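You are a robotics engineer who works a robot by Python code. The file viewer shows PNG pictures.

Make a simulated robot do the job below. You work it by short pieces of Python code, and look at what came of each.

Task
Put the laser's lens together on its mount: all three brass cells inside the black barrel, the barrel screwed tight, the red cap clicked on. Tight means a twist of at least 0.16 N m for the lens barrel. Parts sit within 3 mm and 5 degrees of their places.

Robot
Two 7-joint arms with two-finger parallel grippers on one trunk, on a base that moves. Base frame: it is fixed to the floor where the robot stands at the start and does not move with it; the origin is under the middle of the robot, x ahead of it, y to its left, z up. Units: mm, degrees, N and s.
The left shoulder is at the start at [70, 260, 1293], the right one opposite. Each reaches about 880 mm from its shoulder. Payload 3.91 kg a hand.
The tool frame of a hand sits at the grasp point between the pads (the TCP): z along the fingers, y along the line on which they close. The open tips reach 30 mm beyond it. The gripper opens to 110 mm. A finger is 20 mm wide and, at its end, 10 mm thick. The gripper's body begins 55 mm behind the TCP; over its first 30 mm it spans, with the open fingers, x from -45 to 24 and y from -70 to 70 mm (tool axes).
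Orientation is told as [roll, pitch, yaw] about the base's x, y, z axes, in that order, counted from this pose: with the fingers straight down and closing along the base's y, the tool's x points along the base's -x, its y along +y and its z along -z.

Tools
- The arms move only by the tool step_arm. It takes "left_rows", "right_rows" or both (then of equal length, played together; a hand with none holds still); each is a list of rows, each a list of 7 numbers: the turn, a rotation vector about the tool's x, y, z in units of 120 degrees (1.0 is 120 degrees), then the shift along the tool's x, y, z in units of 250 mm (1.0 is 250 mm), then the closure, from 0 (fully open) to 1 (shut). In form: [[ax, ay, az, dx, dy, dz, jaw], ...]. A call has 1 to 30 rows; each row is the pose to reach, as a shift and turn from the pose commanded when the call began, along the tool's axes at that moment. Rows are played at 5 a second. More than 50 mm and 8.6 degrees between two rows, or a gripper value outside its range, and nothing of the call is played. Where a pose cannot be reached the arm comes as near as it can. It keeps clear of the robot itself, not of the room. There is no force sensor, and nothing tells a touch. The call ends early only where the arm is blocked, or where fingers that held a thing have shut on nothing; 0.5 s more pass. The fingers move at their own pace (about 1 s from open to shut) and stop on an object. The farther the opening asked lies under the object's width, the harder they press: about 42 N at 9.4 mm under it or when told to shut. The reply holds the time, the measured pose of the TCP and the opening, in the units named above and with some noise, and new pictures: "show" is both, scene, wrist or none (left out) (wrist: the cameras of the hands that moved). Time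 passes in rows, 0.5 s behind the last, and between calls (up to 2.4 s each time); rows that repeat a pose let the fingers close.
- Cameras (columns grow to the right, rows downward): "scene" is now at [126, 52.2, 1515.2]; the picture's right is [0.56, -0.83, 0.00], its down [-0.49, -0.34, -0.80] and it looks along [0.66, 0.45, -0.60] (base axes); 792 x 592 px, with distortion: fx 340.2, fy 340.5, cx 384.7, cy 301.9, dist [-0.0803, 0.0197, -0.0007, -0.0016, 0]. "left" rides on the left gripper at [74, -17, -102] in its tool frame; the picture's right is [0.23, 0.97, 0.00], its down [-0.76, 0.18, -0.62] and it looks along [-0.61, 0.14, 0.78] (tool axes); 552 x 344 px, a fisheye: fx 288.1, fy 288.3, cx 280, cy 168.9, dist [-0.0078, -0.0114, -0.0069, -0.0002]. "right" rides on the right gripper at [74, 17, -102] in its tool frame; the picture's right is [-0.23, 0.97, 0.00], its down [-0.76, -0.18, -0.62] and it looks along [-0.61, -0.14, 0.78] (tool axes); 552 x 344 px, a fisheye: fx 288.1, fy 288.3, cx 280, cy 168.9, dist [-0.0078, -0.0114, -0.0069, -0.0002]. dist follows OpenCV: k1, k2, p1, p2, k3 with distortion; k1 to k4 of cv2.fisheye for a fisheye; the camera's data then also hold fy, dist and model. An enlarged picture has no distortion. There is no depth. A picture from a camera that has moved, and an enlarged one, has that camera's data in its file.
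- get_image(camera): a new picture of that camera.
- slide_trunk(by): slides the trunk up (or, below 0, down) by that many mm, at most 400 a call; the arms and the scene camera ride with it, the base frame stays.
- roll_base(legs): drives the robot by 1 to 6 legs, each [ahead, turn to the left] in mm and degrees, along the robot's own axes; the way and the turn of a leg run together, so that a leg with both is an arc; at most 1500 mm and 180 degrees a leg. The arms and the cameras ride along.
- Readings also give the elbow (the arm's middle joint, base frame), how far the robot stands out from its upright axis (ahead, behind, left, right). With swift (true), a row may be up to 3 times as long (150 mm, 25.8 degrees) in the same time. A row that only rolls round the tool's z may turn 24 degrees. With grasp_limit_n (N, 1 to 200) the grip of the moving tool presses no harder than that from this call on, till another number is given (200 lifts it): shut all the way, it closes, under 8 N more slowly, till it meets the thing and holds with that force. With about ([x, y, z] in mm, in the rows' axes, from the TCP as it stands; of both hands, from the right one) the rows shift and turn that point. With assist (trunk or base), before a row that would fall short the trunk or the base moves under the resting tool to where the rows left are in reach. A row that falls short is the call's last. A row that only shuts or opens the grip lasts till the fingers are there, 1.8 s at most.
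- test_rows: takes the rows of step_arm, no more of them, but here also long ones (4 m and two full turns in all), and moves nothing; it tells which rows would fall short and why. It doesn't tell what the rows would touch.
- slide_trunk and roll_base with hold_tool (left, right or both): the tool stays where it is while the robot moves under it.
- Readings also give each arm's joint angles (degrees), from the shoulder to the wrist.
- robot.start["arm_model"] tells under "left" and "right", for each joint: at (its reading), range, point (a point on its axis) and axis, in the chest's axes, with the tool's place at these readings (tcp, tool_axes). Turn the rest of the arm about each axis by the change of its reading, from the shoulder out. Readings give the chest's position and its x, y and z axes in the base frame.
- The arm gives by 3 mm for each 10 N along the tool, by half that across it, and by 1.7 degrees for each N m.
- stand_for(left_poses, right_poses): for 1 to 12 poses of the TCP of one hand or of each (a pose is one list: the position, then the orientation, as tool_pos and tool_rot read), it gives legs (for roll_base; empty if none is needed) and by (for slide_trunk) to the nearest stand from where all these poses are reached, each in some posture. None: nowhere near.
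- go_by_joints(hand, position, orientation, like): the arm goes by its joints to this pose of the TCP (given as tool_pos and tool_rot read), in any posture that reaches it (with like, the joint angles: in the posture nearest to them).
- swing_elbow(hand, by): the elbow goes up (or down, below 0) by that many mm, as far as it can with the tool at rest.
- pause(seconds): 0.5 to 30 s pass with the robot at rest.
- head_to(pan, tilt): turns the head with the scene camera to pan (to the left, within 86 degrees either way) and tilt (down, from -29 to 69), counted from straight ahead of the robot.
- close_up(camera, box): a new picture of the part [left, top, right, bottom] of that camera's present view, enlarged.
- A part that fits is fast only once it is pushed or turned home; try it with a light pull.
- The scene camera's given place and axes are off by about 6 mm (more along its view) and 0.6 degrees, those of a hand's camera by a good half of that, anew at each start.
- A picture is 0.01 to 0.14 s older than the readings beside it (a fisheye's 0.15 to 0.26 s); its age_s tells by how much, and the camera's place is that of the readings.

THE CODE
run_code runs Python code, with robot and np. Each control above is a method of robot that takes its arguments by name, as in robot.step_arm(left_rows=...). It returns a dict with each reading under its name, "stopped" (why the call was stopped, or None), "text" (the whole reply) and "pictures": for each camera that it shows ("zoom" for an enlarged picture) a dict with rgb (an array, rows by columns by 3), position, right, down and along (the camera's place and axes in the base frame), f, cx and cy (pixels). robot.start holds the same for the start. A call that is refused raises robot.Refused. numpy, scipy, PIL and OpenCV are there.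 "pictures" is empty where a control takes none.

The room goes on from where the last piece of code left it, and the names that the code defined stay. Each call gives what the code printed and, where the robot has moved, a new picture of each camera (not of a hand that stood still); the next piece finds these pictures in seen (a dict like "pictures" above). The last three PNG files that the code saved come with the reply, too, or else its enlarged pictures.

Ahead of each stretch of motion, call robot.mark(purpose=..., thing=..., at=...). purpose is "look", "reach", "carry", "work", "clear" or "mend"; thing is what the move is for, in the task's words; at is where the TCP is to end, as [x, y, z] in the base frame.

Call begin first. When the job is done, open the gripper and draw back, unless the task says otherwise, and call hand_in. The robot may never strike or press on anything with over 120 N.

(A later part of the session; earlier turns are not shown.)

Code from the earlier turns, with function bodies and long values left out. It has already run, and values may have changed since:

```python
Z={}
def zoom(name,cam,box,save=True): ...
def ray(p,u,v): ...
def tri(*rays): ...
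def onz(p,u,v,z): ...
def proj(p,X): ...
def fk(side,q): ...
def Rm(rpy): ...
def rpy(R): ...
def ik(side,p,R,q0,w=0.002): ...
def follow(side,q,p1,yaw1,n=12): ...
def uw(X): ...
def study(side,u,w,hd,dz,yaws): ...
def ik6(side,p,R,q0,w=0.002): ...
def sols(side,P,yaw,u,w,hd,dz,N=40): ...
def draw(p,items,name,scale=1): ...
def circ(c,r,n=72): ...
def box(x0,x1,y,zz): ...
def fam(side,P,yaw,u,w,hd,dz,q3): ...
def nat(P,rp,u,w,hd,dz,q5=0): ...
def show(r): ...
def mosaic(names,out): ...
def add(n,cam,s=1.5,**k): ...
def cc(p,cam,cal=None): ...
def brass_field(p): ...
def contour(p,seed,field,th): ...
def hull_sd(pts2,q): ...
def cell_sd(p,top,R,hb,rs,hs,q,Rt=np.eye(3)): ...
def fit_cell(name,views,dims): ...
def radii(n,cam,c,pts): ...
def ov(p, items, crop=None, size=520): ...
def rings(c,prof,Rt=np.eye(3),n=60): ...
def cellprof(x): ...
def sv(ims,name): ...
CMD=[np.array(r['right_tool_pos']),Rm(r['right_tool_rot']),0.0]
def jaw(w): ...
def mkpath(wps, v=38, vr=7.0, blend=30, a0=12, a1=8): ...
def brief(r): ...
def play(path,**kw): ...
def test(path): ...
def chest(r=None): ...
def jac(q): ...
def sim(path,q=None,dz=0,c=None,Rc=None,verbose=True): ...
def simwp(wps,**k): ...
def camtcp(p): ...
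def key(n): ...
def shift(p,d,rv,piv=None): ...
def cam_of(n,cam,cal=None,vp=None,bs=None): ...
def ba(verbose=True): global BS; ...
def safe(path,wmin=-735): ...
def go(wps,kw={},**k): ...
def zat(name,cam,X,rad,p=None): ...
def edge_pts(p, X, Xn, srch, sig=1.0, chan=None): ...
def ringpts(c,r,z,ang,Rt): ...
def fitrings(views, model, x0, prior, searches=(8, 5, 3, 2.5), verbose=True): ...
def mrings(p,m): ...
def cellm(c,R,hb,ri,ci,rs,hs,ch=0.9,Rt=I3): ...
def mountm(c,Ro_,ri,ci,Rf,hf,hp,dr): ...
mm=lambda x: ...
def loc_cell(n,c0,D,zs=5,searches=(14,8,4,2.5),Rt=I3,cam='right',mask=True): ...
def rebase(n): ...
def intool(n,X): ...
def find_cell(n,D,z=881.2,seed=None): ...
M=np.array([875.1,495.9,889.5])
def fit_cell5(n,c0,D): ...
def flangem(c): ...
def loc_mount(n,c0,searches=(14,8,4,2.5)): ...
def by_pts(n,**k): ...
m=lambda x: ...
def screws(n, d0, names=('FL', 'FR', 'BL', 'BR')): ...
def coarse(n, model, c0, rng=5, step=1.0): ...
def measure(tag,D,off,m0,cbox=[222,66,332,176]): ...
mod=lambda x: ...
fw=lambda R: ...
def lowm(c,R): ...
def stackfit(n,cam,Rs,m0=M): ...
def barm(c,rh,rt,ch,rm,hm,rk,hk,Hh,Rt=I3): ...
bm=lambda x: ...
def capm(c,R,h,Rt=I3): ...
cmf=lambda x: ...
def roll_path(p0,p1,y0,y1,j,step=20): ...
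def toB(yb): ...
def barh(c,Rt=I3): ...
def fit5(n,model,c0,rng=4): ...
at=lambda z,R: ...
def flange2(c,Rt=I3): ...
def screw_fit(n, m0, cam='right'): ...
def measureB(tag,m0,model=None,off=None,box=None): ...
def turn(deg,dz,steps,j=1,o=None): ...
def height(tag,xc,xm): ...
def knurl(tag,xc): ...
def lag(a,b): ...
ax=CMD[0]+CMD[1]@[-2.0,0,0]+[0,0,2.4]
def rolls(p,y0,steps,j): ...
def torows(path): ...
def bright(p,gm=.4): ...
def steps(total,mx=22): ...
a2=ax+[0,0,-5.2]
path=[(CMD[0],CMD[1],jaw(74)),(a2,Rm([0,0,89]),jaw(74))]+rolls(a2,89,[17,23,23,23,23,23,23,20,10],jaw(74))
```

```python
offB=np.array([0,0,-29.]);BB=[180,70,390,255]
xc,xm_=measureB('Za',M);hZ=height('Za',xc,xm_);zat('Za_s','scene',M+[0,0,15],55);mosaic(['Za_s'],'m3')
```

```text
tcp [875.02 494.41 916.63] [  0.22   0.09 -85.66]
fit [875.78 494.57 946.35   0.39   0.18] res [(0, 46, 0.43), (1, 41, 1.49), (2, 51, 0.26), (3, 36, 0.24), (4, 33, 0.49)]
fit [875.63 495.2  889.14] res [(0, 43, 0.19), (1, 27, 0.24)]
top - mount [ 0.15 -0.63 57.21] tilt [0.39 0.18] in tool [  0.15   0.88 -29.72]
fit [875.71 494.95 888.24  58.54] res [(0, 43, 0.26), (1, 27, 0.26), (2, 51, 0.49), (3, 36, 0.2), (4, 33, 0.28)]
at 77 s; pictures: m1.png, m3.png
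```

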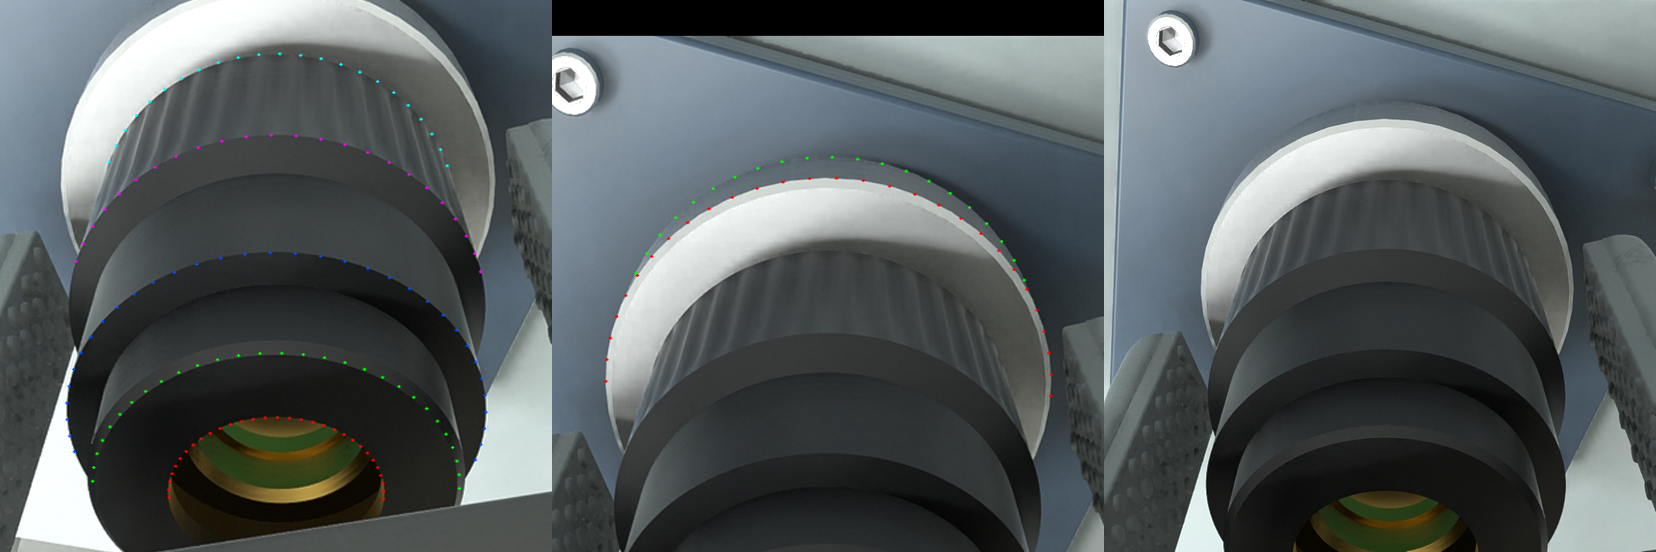

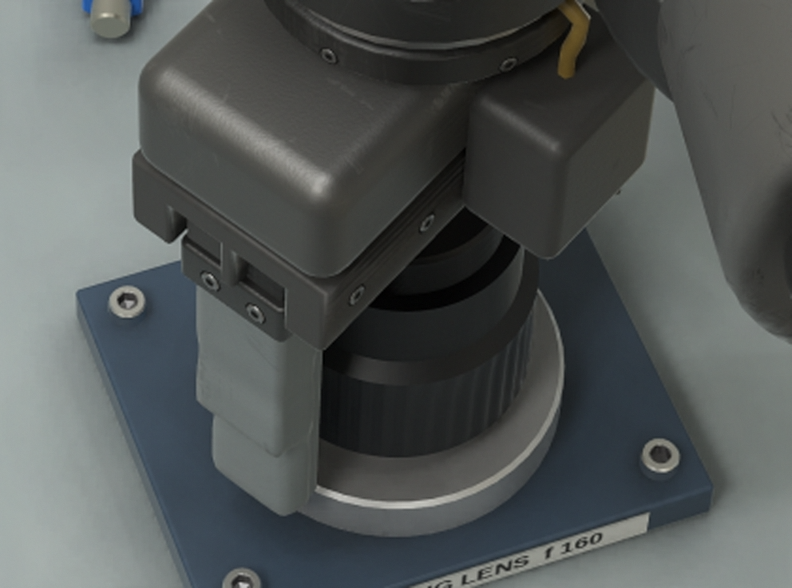

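```python
a3=CMD[0]+[.5,.3,-.4];y0=274
path=[(a3,CMD[1],jaw(70)),(a3,CMD[1],1)]
assert safe(path);r=play(path,grasp_limit_n=13)
xc0,xm0=measureB('Zb',M);k0=knurl('Zb',xc0)
path=rolls(a3,y0,steps(-180,20),1)
assert safe(path);r=play(path);YAW=94
```

```text
sim end [  24.9   -2.2   18.3   73.6  -54.5 -101.7 -167.   543.8 -578.8 1095.2    0. ] | min q6 -102.0 min elbow w -579.0 min q4 74.0 max err 0.0
2 rows; every row is in reach
t 78.5 stopped None pos [875.2, 494.3, 917.1] rot [-0.2, -0.3, -86.0] w 56.6
  err [-1.21 -2.07 -0.89] cmd [876.41 496.37 917.99] [  0.   0. -86.] q [24.9, -2.1, 18.3, 73.3, -54.4, -101.6, -167.1] elbow [ 542. -578.] 1096.8 chest [427.4, 89.5, 1426.2]
   {"right joints allow a turn about the tool's z of": [190.0, -30.0]}
tcp [875.82 495.44 917.18] [ -0.29  -0.23 -85.92]
fit [875.89 495.18 947.55   0.1   -0.03] res [(0, 46, 0.45), (1, 40, 1.41), (2, 51, 0.3), (3, 36, 0.22), (4, 34, 0.25)]
fit [875.99 495.49 890.34] res [(0, 41, 0.18), (1, 28, 0.26)]
top - mount [-0.1  -0.3  57.21] tilt [ 0.1  -0.03] in tool [ -0.38  -0.1  -30.37]
sim end [  21.3    2.1   -6.6   78.7   24.4 -100.7  -43.7  525.1 -595.6 1085.     0. ] | min q6 -102.0 min elbow w -596.0 min q4 74.0 max err 0.0
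11 rows; every row is in reach
t 81.3 stopped None pos [875.9, 495.8, 917.0] rot [-0.2, 0.2, 94.0] w 56.7
  err [-0.51 -0.57 -0.99] cmd [876.41 496.37 917.99] [ 0.  0. 94.] q [20.7, 1.7, -4.3, 79.1, 17.2, -100.2, -38.6] elbow [ 522. -595.] 1085.4 chest [427.1, 90.4, 1428.0]
   {"right joints allow a turn about the tool's z of": [10.0, -210.0]}
at 81 s; pictures: scene, right, m1.png
```

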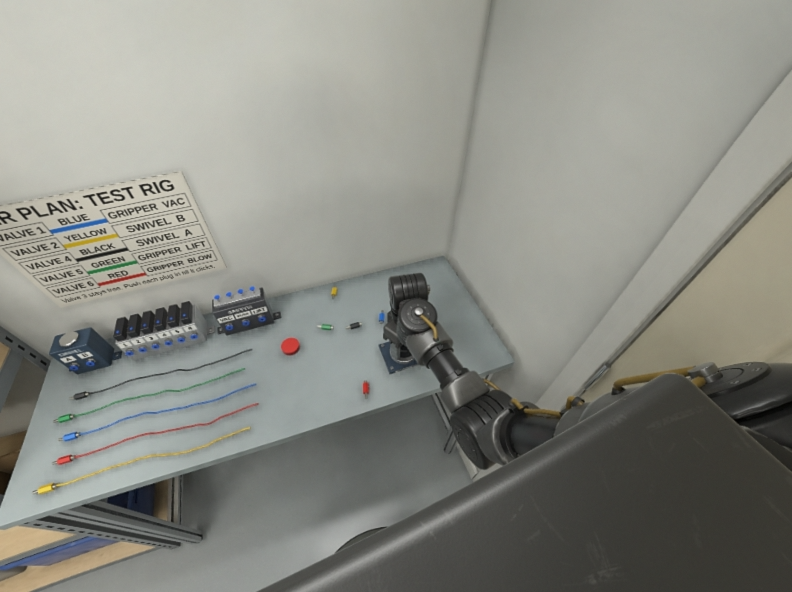

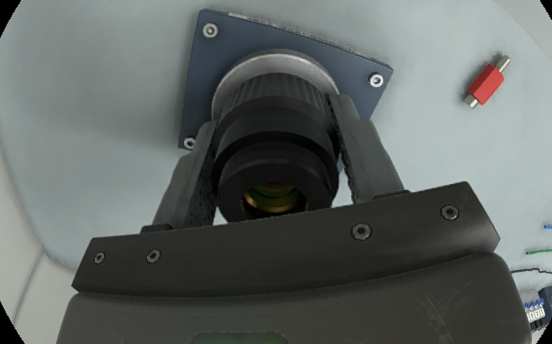

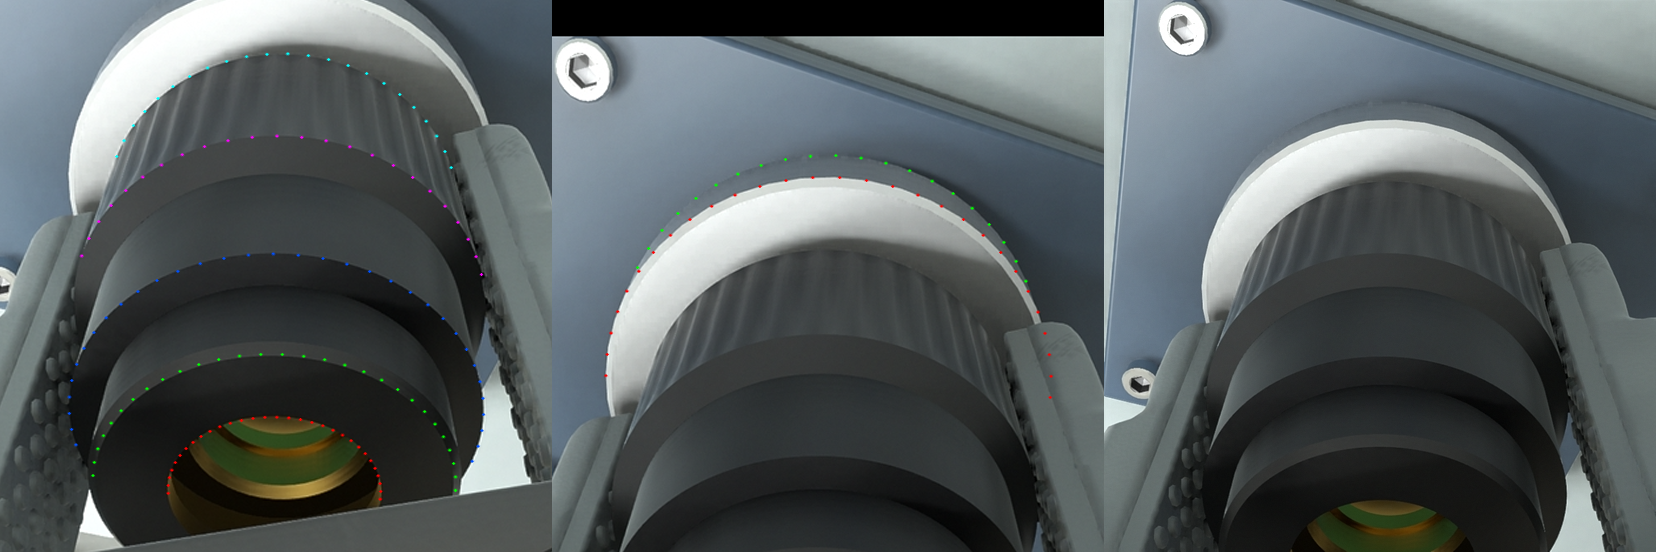

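```python
xc,xm_=measureB('Zc',M);h=height('Zc',xc,xm_);k1=knurl('Zc',xc);print('knurl lag',lag(k0,k1));zat('Zc_s','scene',M+[0,0,15],55);mosaic(['Zc_s'],'m3')
test(rolls(CMD[0]-[0,0,.8],YAW,steps(-230,20),1))
```

```text
tcp [875.91 495.78 916.39] [-0.16  0.2  94.07]
fit [875.81 496.08 946.49  -0.15   0.08] res [(0, 46, 0.76), (1, 42, 1.29), (2, 51, 0.45), (3, 36, 0.24), (4, 34, 0.28)]
fit [875.67 495.7  890.15] res [(0, 43, 0.23), (1, 31, 0.22)]
top - mount [ 0.14  0.38 56.34] tilt [-0.15  0.08] in tool [ -0.2  -0.  -30.1]
fit [875.77 495.92 889.2   57.43] res [(0, 42, 0.26), (1, 31, 0.24), (2, 51, 0.23), (3, 36, 0.24), (4, 34, 0.26)]
knurl lag (np.float64(0.25), np.float64(0.97))
14 every row is in reach
at 81 s; pictures: scene, m1.png, m3.png
```

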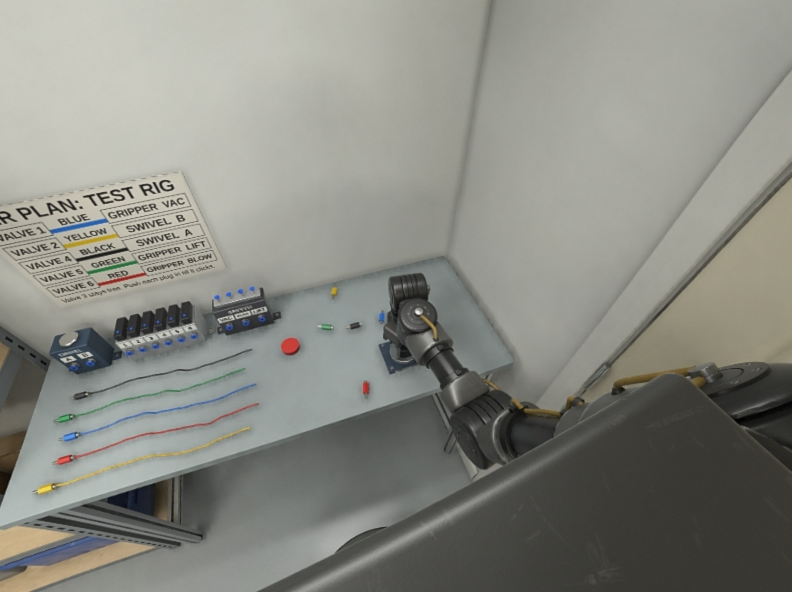

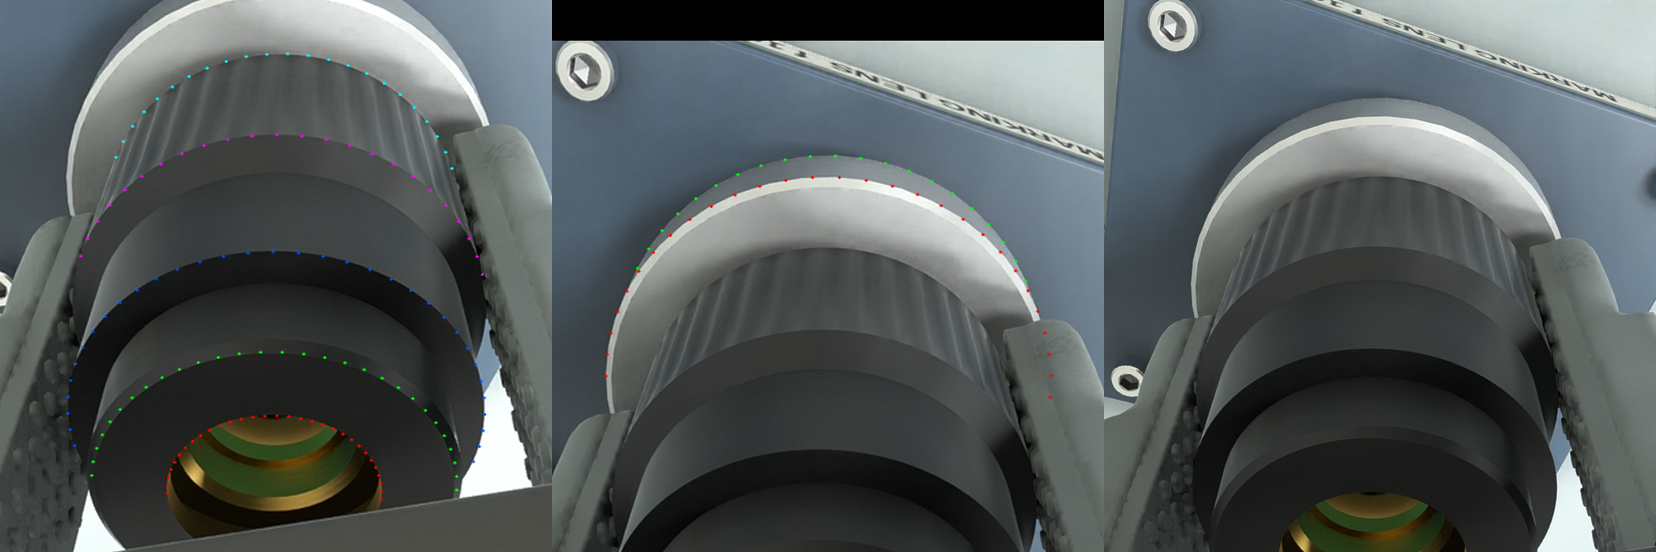

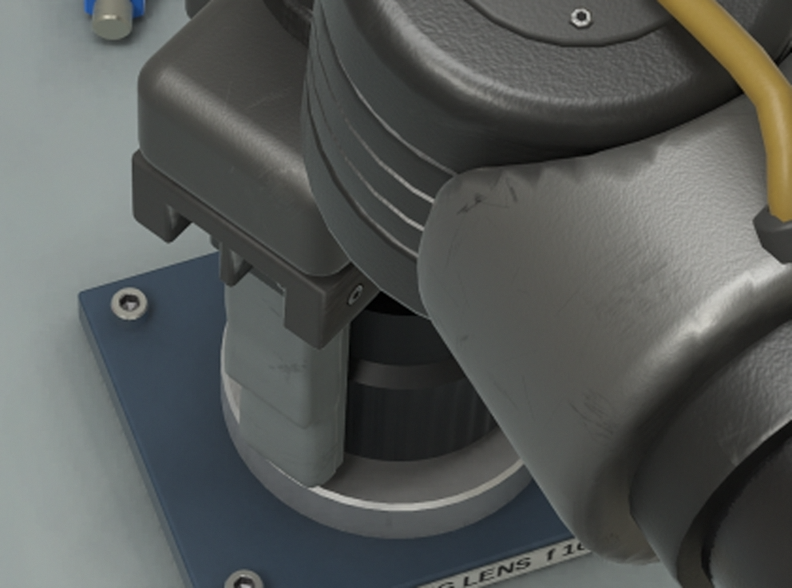

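```python
F=np.abs(np.fft.rfft(k1*np.hanning(len(k1)),8192));print('knurl period',8192*.25/F.argmax())
a4=CMD[0]-[0,0,1.6]
test(rolls(a4,YAW,[-4]*25,1))
path=[(a4,Rm([0,0,YAW-6]),1)]+rolls(a4,YAW-6,[-14]+[-20]*9+[-14,-7],1)
assert 'short' not in robot.test_rows(right_rows=torows(rolls(a4,YAW,[-4]*25,1)))['text']
assert safe(path);r=play(path);YAW-=221
```

```text
knurl period 9.43778801843318
25 every row is in reach
sim end [  29.7    2.2  -19.6   64.1   81.  -101.6  131.3  571.9 -585.1 1113.8    0. ] | min q6 -102.0 min elbow w -596.0 min q4 64.0 max err 0.0
13 rows; every row is in reach
t 84.3 stopped None pos [876.6, 494.7, 914.9] rot [0.1, -0.1, -127.1] w 56.7
  err [ 0.19 -1.67 -1.49] cmd [876.41 496.37 916.39] [   0.    0. -127.] q [27.5, 2.9, -18.7, 68.3, 70.7, -101.6, 141.0] elbow [ 560. -589.] 1105.2 chest [427.4, 89.2, 1429.2]
   {"right joints allow a turn about the tool's z of": [40.0, -360.0]}
at 84 s; pictures: scene, right
```

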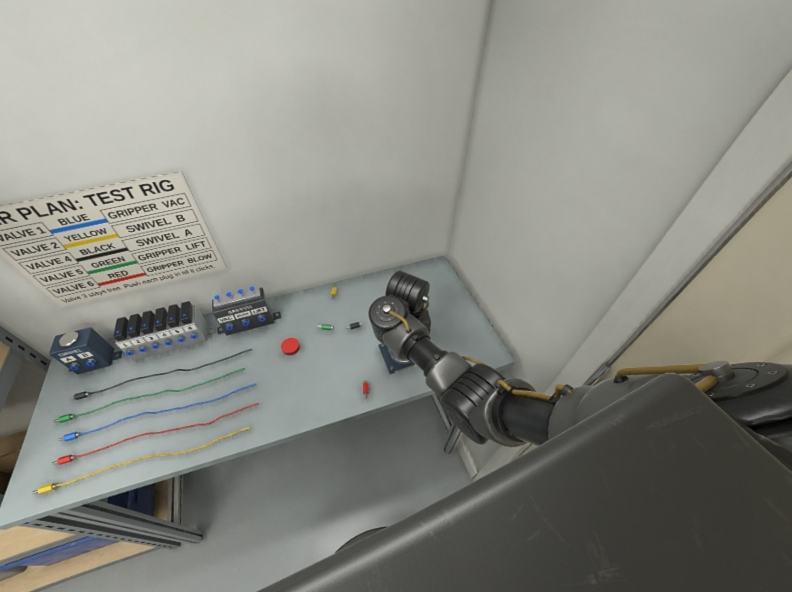

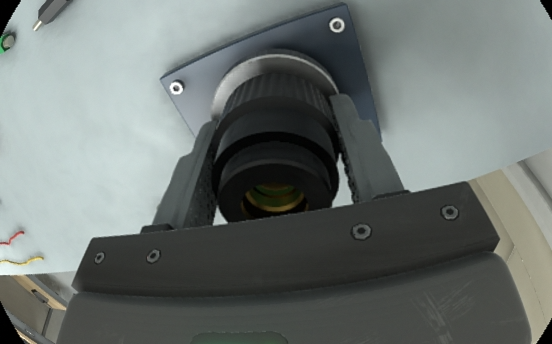

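```python
xc,xm_=measureB('Zd',M);h=height('Zd',xc,xm_);k2=knurl('Zd',xc);print('knurl lag',lag(k1,k2),lag(k0,k2))
```

```text
tcp [875.6  494.69 915.15] [   0.05   -0.13 -126.9 ]
fit [875.39 494.36 945.11   0.11  -0.15] res [(0, 46, 0.5), (1, 42, 1.48), (2, 51, 0.26), (3, 33, 0.28), (4, 33, 0.46)]
fit [875.75 494.52 889.51] res [(0, 42, 0.2), (1, 30, 0.28)]
top - mount [-0.36 -0.16 55.61] tilt [ 0.11 -0.15] in tool [ -0.46   0.06 -29.96]
fit [875.55 494.46 888.74  56.6 ] res [(0, 43, 0.26), (1, 30, 0.52), (2, 51, 0.24), (3, 33, 0.24), (4, 33, 0.26)]
knurl lag (np.float64(0.5), np.float64(0.96)) (np.float64(0.5), np.float64(0.96))
at 84 s; pictures: m1.png
```

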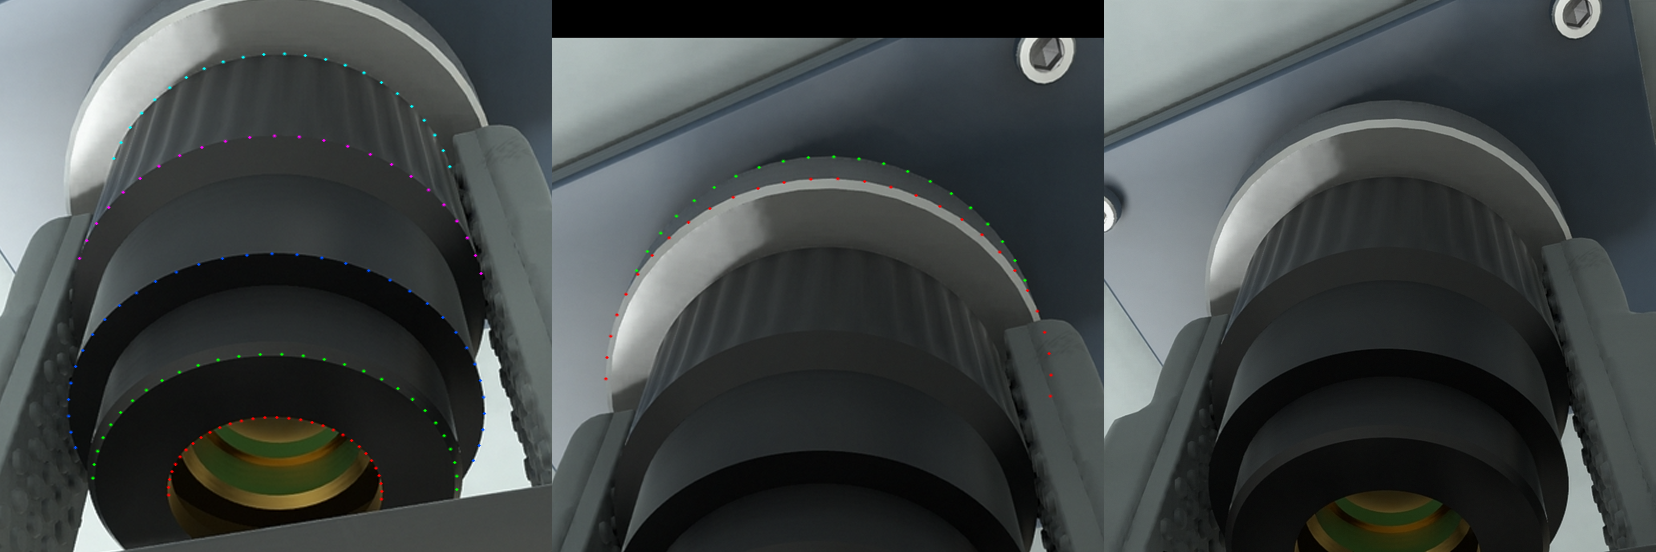

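```python
def stroke(tag,y_hi=282,y_lo=-152,zp=916.6):
    global YAW,k0
    a=np.r_[CMD[0][:2],zp]
    path=[(CMD[0],CMD[1],jaw(70)),(a,Rm([0,0,YAW+7]),jaw(72))]+rolls(a,YAW+7,steps(y_hi-YAW,23)[1:]*(y_hi-YAW-7)/steps(y_hi-YAW,23)[1:].sum(),jaw(72))
    path+=[(a,path[-1][1],1)]
    assert safe(path);r=play(path);assert not r['stopped'];YAW=y_hi
    xc0,xm0=measureB(tag+'0',M);k0=knurl(tag+'0',xc0)
    st=steps(y_lo-y_hi,22);st=st[1:]*(y_lo-y_hi+7)/st[1:].sum();a=a-[0,0,1.2]
    path=[(a,Rm([0,0,YAW-7]),1)]+rolls(a,YAW-7,st,1)
    assert safe(path);r=play(path);assert not r['stopped'];YAW=y_lo
stroke('Ze')
```

```text
sim end [  29.8   -0.3   21.3   63.8  -80.5 -100.8 -151.3  571.7 -590.5 1115.3    0. ] | min q6 -101.0 min elbow w -595.0 min q4 64.0 max err 0.1
Traceback (most recent call last):
  File "code88", line 11, in <module>
    stroke('Ze')
    ~~~~~~^^^^^^
  File "code88", line 6, in stroke
    assert safe(path);r=play(path);assert not r['stopped'];YAW=y_hi
           ~~~~^^^^^^
  File "code30", line 2, in safe
    o=sim(path);t=robot.test_rows(right_rows=torows(path))['text'];print(len(path),'rows;',t)
                  ~~~~~~~~~~~~~~~^^^^^^^^^^^^^^^^^^^^^^^^^
Refused: -3.356554628720968 is not a number from -3.33333 to 3.33333
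at 84 s; pictures: none, as the robot has not moved
```

```python
stroke('Ze',271,-127)
```

```text
sim end [  30.    -0.2   21.3   63.6  -81.  -100.8 -139.8  572.4 -590.9 1115.7    0. ] | min q6 -101.0 min elbow w -595.0 min q4 64.0 max err 0.1
22 rows; every row is in reach
t 90.6 stopped None pos [875.8, 497.0, 916.9] rot [0.1, -0.1, -88.9] w 56.8
  err [-0.61  0.63  0.3 ] cmd [876.41 496.37 916.6 ] [  0.   0. -89.] q [28.0, -1.4, 21.6, 67.6, -72.7, -101.7, -148.5] elbow [ 562. -582.] 1106.4 chest [427.0, 89.5, 1428.8]
   {"right joints allow a turn about the tool's z of": [360.0, -30.0]}
tcp [875.33 496.21 915.12] [ -0.05  -0.08 -88.76]
fit [875.39 495.23 945.06   0.15  -0.1 ] res [(0, 46, 0.47), (1, 41, 1.45), (2, 51, 0.29), (3, 36, 0.05), (4, 34, 0.43)]
fit [875.59 495.51 889.44] res [(0, 42, 0.14), (1, 28, 0.27)]
top - mount [-0.19 -0.29 55.62] tilt [ 0.15 -0.1 ] in tool [ -1.02   0.02 -29.94]
sim end [  29.8    1.5  -18.3   63.5   80.7 -100.4  130.7  571.4 -581.3 1115.1    0. ] | min q6 -101.0 min elbow w -594.0 min q4 64.0 max err 0.0
20 rows; every row is in reach
t 95.0 stopped None pos [876.9, 495.8, 914.4] rot [0.0, -0.1, -127.2] w 56.8
  err [ 0.49 -0.57 -1.  ] cmd [876.41 496.37 915.4 ] [   0.    0. -127.] q [27.8, 2.5, -18.1, 67.3, 72.4, -101.1, 139.1] elbow [ 561. -590.] 1106.1 chest [426.3, 90.1, 1428.8]
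   {"right joints allow a turn about the tool's z of": [40.0, -360.0]}
at 95 s; pictures: scene, m1.png
```

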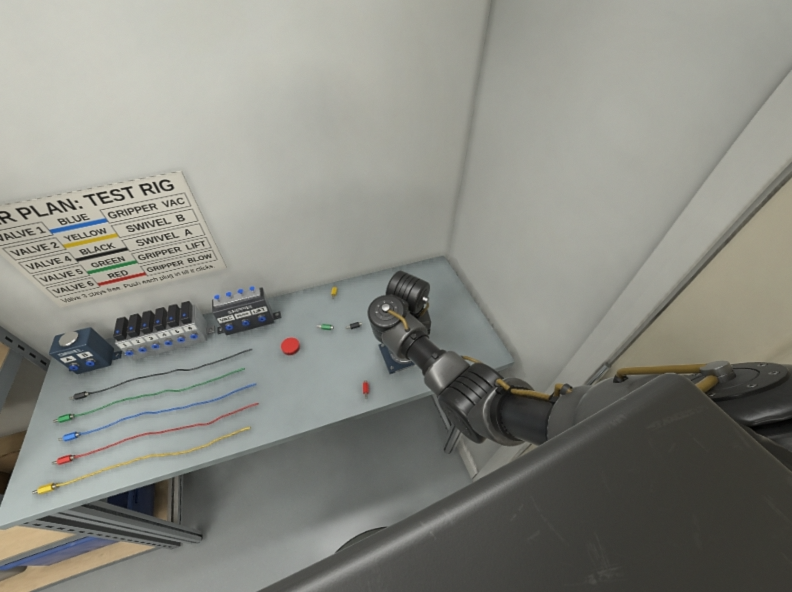

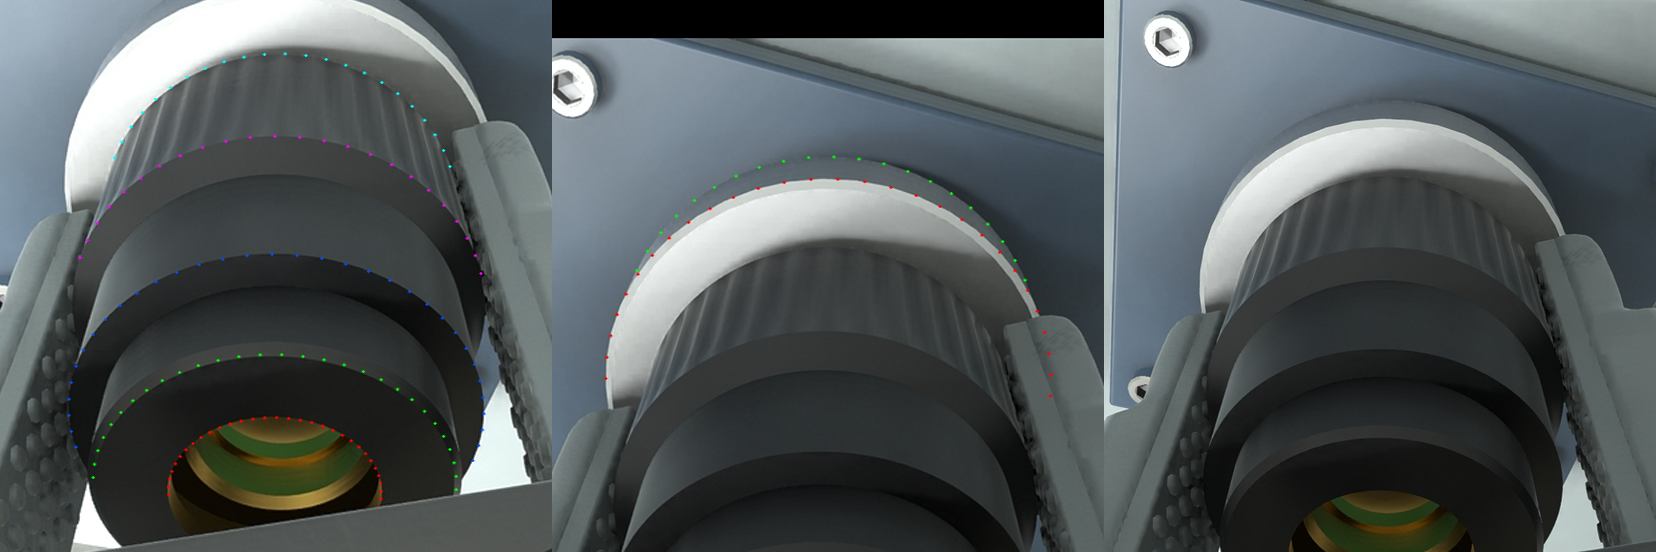

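```python
xc,xm_=measureB('Zf',M);h=height('Zf',xc,xm_);k2=knurl('Zf',xc);print('knurl lag',lag(k0,k2))
```

```text
tcp [876.61 495.83 913.87] [  -0.11   -0.11 -127.12]
fit [876.11 495.03 944.01   0.16  -0.14] res [(0, 46, 0.65), (1, 42, 1.32), (2, 51, 0.26), (3, 36, 0.24), (4, 34, 0.43)]
fit [876.45 495.27 890.2 ] res [(0, 40, 0.16), (1, 31, 0.21)]
top - mount [-0.34 -0.23 53.81] tilt [ 0.16 -0.14] in tool [ -0.99   0.01 -30.14]
fit [876.24 495.16 889.32  54.87] res [(0, 42, 0.25), (1, 31, 0.5), (2, 51, 0.01), (3, 33, 0.01), (4, 34, 0.26)]
knurl lag (np.float64(0.0), np.float64(0.97))
at 95 s; pictures: m1.png
```

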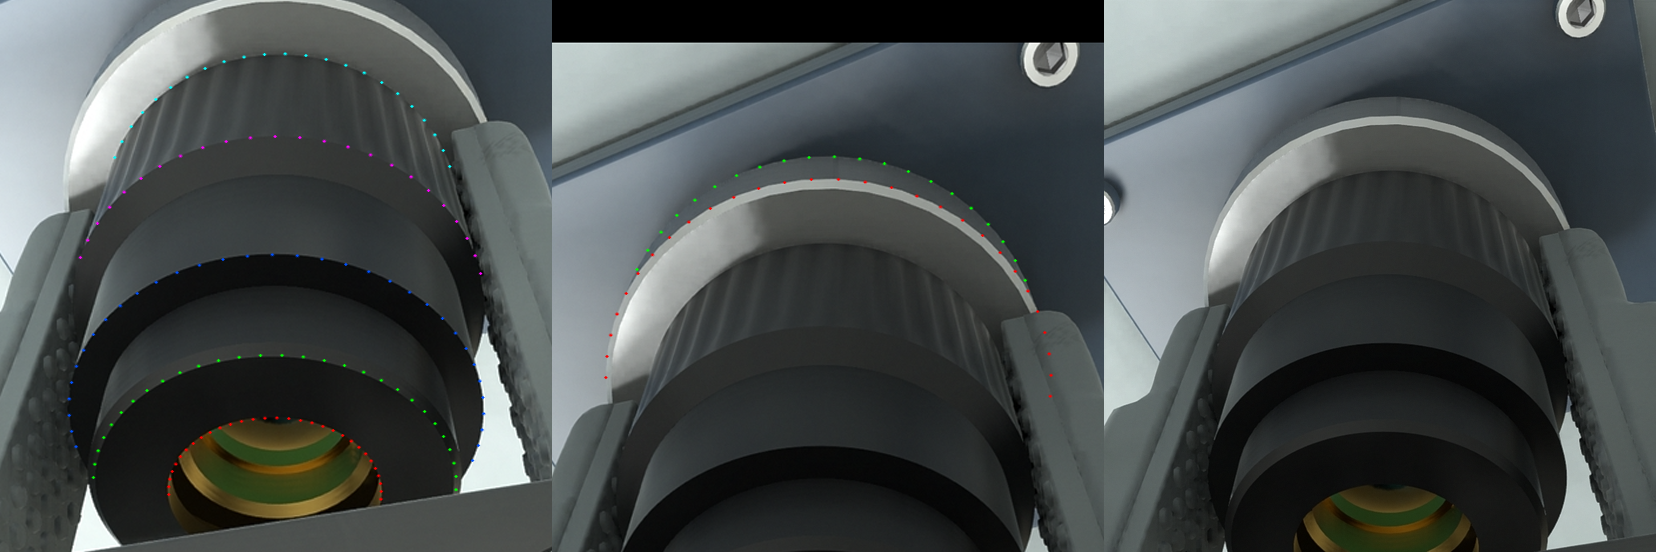

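```python
stroke('Zg',271,-127,zp=917.0)
```

```text
sim end [  29.9   -0.5   22.    64.   -80.8 -101.3 -140.6  571.8 -588.1 1114.9    0. ] | min q6 -101.0 min elbow w -595.0 min q4 64.0 max err 0.0
22 rows; every row is in reach
t 101.7 stopped None pos [876.1, 496.0, 916.6] rot [-0.1, -0.2, -89.0] w 56.4
  err [-0.31 -0.37 -0.4 ] cmd [876.41 496.37 917.  ] [  0.   0. -89.] q [28.3, -1.5, 22.0, 67.2, -74.1, -102.1, -147.4] elbow [ 562. -585.] 1107.6 chest [428.2, 89.5, 1428.0]
   {"right joints allow a turn about the tool's z of": [360.0, -30.0]}
tcp [876.33 496.73 916.02] [ -0.01  -0.17 -88.66]
fit [876.33 495.82 943.8    0.35  -0.25] res [(0, 46, 0.68), (1, 41, 1.09), (2, 51, 0.44), (3, 36, 0.25), (4, 34, 1.24)]
fit [876.54 496.15 889.87] res [(0, 43, 0.15), (1, 29, 0.24)]
top - mount [-0.2  -0.33 53.93] tilt [ 0.35 -0.25] in tool [ -0.99  -0.02 -27.78]
sim end [  29.7    2.   -19.3   64.    80.6 -101.2  131.5  571.5 -584.7 1113.7    0. ] | min q6 -101.0 min elbow w -596.0 min q4 64.0 max err 0.0
20 rows; every row is in reach
t 106.2 stopped None pos [876.0, 495.9, 915.4] rot [0.0, -0.1, -127.2] w 56.4
  err [-0.41 -0.47 -0.4 ] cmd [876.41 496.37 915.8 ] [   0.    0. -127.] q [27.9, 2.9, -18.9, 67.7, 72.2, -101.9, 139.9] elbow [ 562. -592.] 1106.5 chest [427.8, 90.0, 1427.5]
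   {"right joints allow a turn about the tool's z of": [40.0, -360.0]}
at 106 s; pictures: scene, m1.png
```

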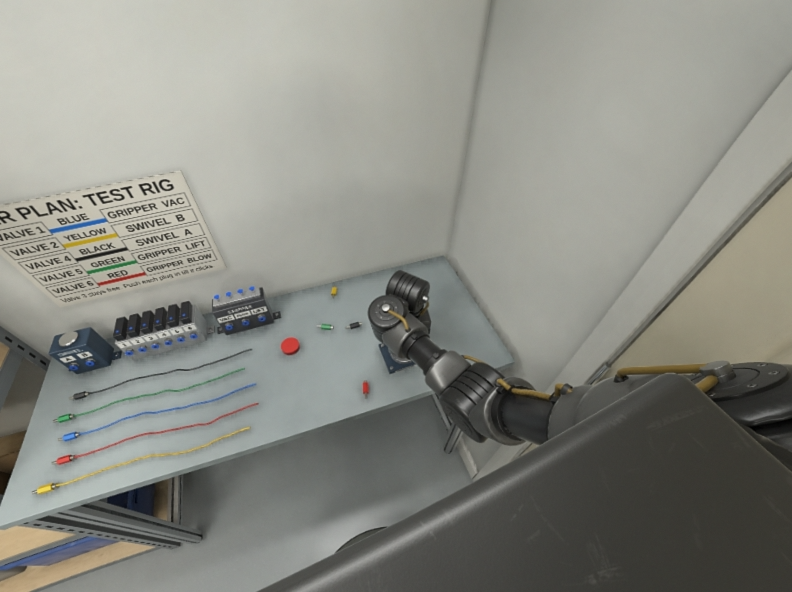

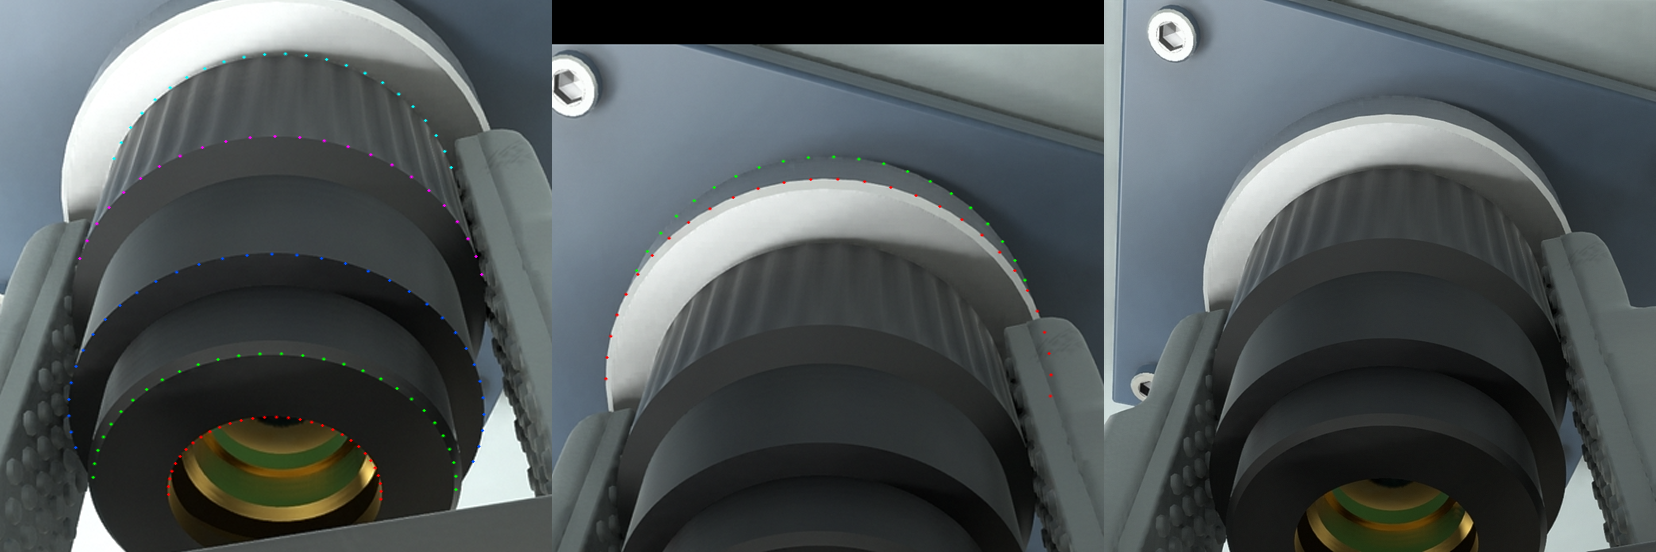

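```python
xc,xm_=measureB('Zh',M);h=height('Zh',xc,xm_);k2=knurl('Zh',xc);print('knurl lag',lag(k0,k2))
```

```text
tcp [875.38 495.82 915.58] [   0.07   -0.23 -127.19]
fit [874.85 495.12 942.95   0.09  -0.22] res [(0, 46, 0.57), (1, 43, 1.26), (2, 51, 0.31), (3, 33, 0.24), (4, 33, 0.31)]
fit [875.22 495.3  890.63] res [(0, 43, 0.2), (1, 30, 0.24)]
top - mount [-0.36 -0.17 52.32] tilt [ 0.09 -0.22] in tool [ -0.98   0.04 -27.36]
fit [875.05 495.23 889.97  53.24] res [(0, 42, 0.25), (1, 30, 0.5), (2, 51, 0.24), (3, 33, 0.21), (4, 32, 0.23)]
knurl lag (np.float64(-0.25), np.float64(0.97))
at 106 s; pictures: m1.png
```

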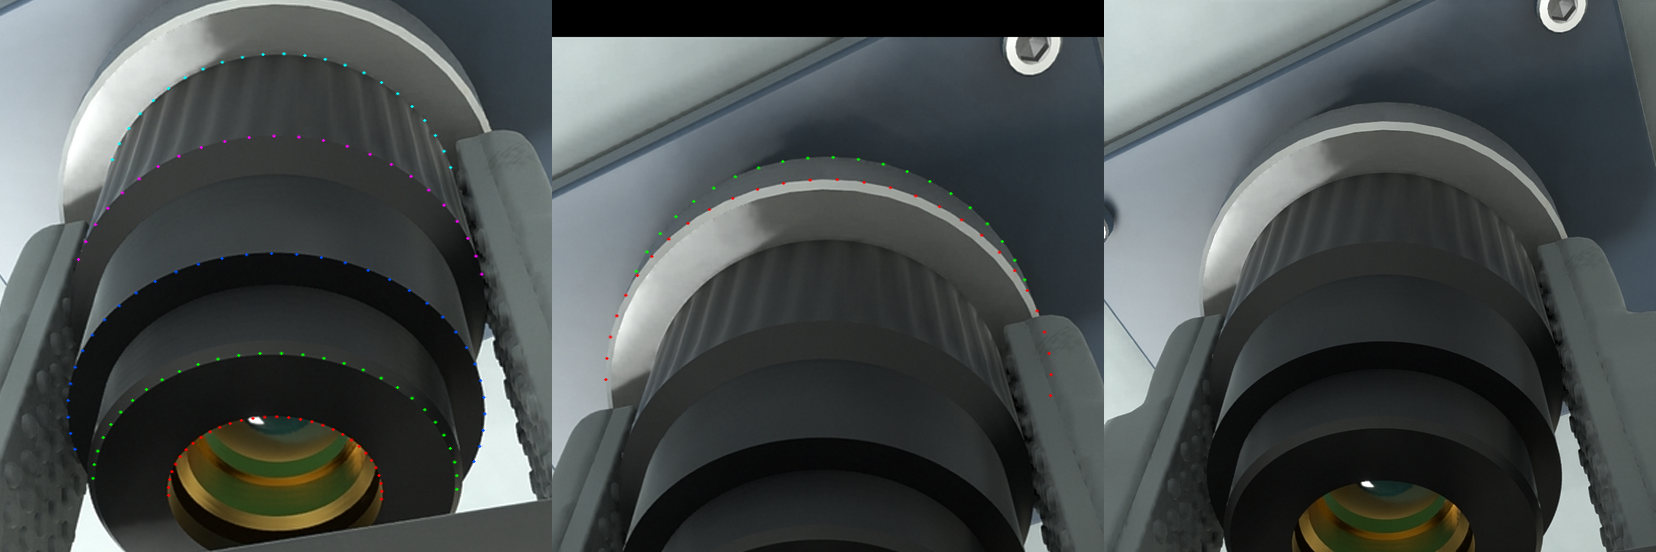

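```python
def windback(y_hi,zp):
    global YAW
    a=np.r_[CMD[0][:2],zp];st=steps(y_hi-YAW,23)[1:];st*=(y_hi-YAW-7)/st.sum()
    path=[(CMD[0],CMD[1],jaw(70)),(a,Rm([0,0,YAW+7]),jaw(72))]+rolls(a,YAW+7,st,jaw(72));path+=[(a,path[-1][1],1)]
    assert safe(path);r=play(path);assert not r['stopped'];YAW=y_hi
def part(deg,dz,mx=18,**kw):
    global YAW
    st=steps(-deg,mx)[1:];st*=(-deg+7)/st.sum();a=CMD[0]+[0,0,dz]
    path=[(a,Rm([0,0,YAW-7]),1)]+rolls(a,YAW-7,st,1)
    assert safe(path);r=play(path,**kw);YAW-=deg;return r
windback(271,917.0)
xc0,xm0=measureB('Zi',M);k0=knurl('Zi',xc0)
r=part(150,-.7)
```

```text
sim end [  29.8   -1.1   22.8   64.4  -80.9 -102.1 -141.   571.8 -586.2 1113.2    0. ] | min q6 -102.0 min elbow w -597.0 min q4 64.0 max err 0.0
22 rows; every row is in reach
t 113.3 stopped None pos [875.8, 494.8, 918.9] rot [0.3, -0.1, -88.8] w 56.6
  err [-0.61 -1.57  1.9 ] cmd [876.41 496.37 917.  ] [  0.   0. -89.] q [27.9, -1.7, 21.6, 68.1, -72.1, -102.2, -149.1] elbow [ 561. -582.] 1107.3 chest [426.1, 90.0, 1427.5]
   {"right joints allow a turn about the tool's z of": [360.0, -30.0]}
tcp [875.78 495.26 917.21] [  0.28  -0.15 -88.64]
fit [875.87 494.95 941.97   0.21  -0.14] res [(0, 44, 0.6), (1, 40, 1.32), (2, 51, 0.24), (3, 36, 0.19), (4, 34, 0.37)]
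fit [876.05 495.27 889.64] res [(0, 43, 0.17), (1, 29, 0.29)]
top - mount [-0.18 -0.32 52.33] tilt [ 0.21 -0.14] in tool [ -0.38   0.21 -24.76]
sim end [  20.5    0.2    3.2   79.4   -5.3  -99.9  -50.   519.5 -587.5 1083.9    0. ] | min q6 -101.0 min elbow w -588.0 min q4 69.0 max err 0.0
10 rows; every row is in reach
t 115.9 stopped None pos [876.9, 495.5, 916.2] rot [0.0, 0.2, 121.1] w 55.8
  err [ 0.49 -0.87 -0.1 ] cmd [876.41 496.37 916.3 ] [  0.   0. 121.] q [20.3, 0.1, 3.8, 79.6, -7.5, -100.0, -48.5] elbow [ 520. -584.] 1081.7 chest [426.5, 90.5, 1427.5]
   {"right joints allow a turn about the tool's z of": [290.0, -180.0]}
at 116 s; pictures: scene, right, m1.png
```

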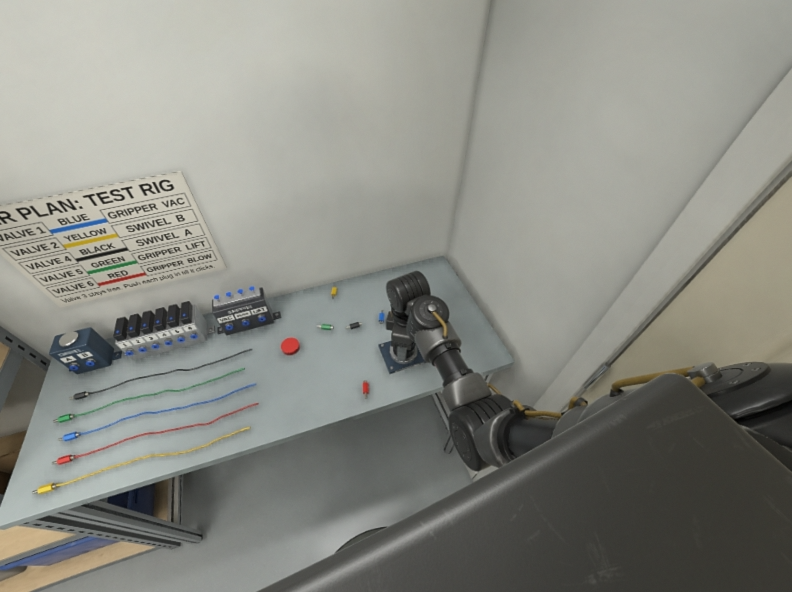

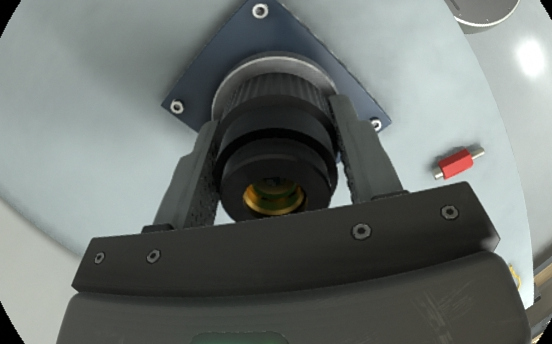

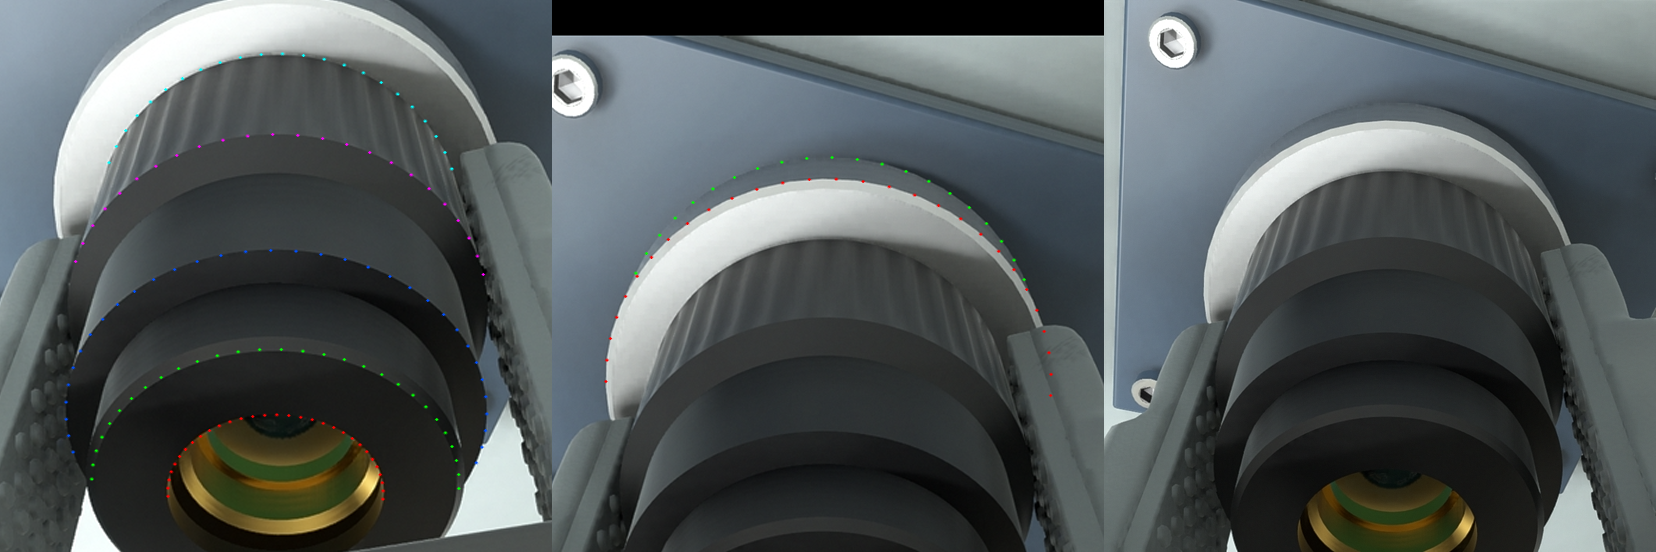

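```python
xc,xm_=measureB('Zj',M);h=height('Zj',xc,xm_);k2=knurl('Zj',xc);print('knurl lag',lag(k0,k2))
```

```text
tcp [876.38 494.6  915.89] [ -0.01   0.09 121.14]
fit [875.64 495.81 942.02  -0.2   -0.03] res [(0, 46, 0.47), (1, 40, 1.27), (2, 51, 0.27), (3, 36, 0.28), (4, 34, 0.32)]
fit [875.68 495.45 890.2 ] res [(0, 41, 0.19), (1, 31, 0.2)]
top - mount [-0.04  0.36 51.82] tilt [-0.2  -0.03] in tool [ -1.38   0.01 -26.13]
fit [875.7  495.61 889.62  52.62] res [(0, 42, 0.23), (1, 31, 0.25), (2, 51, 0.05), (3, 35, 0.04), (4, 34, 0.27)]
knurl lag (np.float64(-3.25), np.float64(0.92))
at 116 s; pictures: m1.png
```

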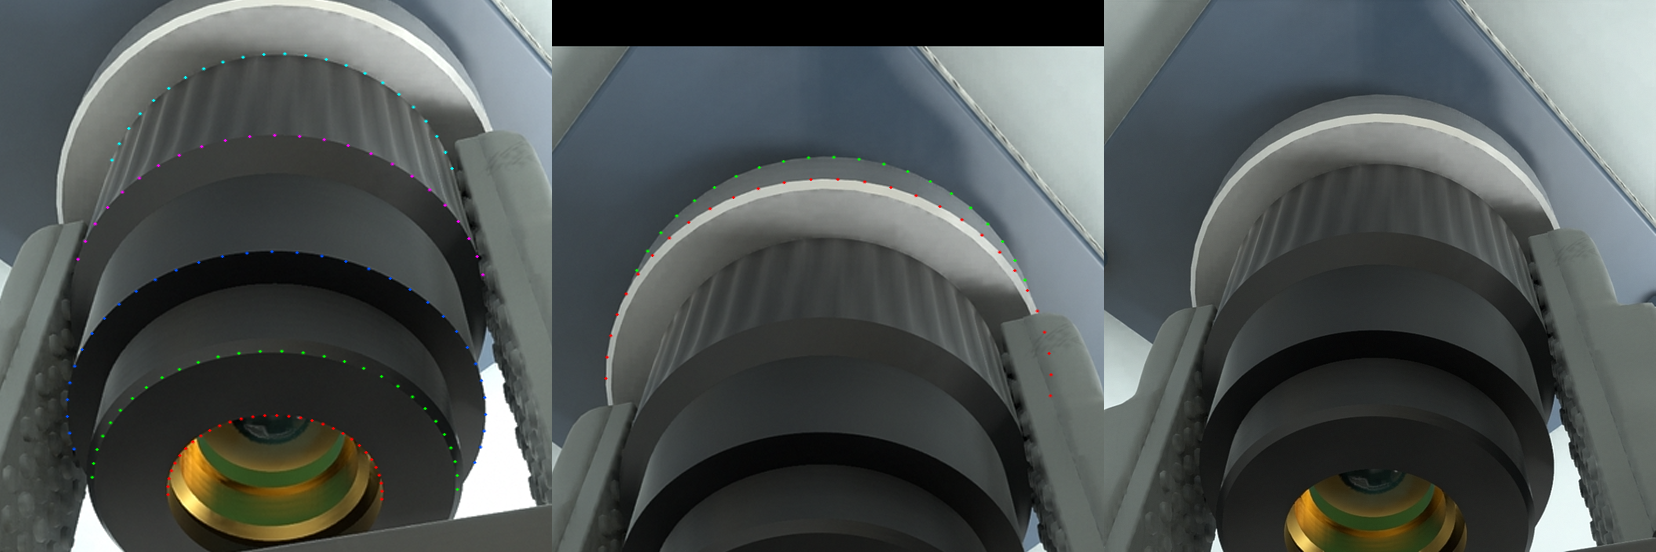

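```python
def wphase(tag,xc,N=38):
    p=cc(Z[tag+'c'],'right');d=p['position']-xc[:3];az=np.arctan2(d[1],d[0]);a=az+np.radians(np.arange(-60,60,.25))
    k=knurl(tag,xc);z=(k*np.hanning(len(k))*np.exp(-1j*N*a)).sum();return round(-np.degrees(np.angle(z))/N,2),round(abs(z)/np.linalg.norm(k),2)
print([(N,wphase('Zj',xc,N)) for N in (36,37,38,39,40)]);xcj=xc.copy()
path=[(CMD[0],CMD[1],1)]+rolls(CMD[0],YAW,[-2,-3,-3,-3,-2],1)
assert safe(path);r=play(path,grasp_limit_n=22);YAW-=13
```

```text
[(36, (np.float64(-4.86), np.float64(2.96))), (37, (np.float64(3.1), np.float64(4.09))), (38, (np.float64(1.15), np.float64(4.59))), (39, (np.float64(-0.7), np.float64(4.14))), (40, (np.float64(-2.41), np.float64(2.71)))]
sim end [  20.3    0.5    2.1   79.6   -1.7  -99.9  -39.5  519.4 -588.5 1083.5    0. ] | min q6 -100.0 min elbow w -588.0 min q4 79.0 max err 0.0
6 rows; every row is in reach
t 117.4 stopped None pos [874.2, 494.6, 917.0] rot [-0.2, 0.0, 109.0] w 57.0
  err [-2.21 -1.77  0.7 ] cmd [876.41 496.37 916.3 ] [  0.   0. 108.] q [20.2, 0.4, 2.0, 79.6, -2.3, -99.9, -39.8] elbow [ 519. -590.] 1084.5 chest [426.4, 90.5, 1427.5]
   {"right joints allow a turn about the tool's z of": [270.0, -190.0]}
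at 117 s; pictures: scene, right
```

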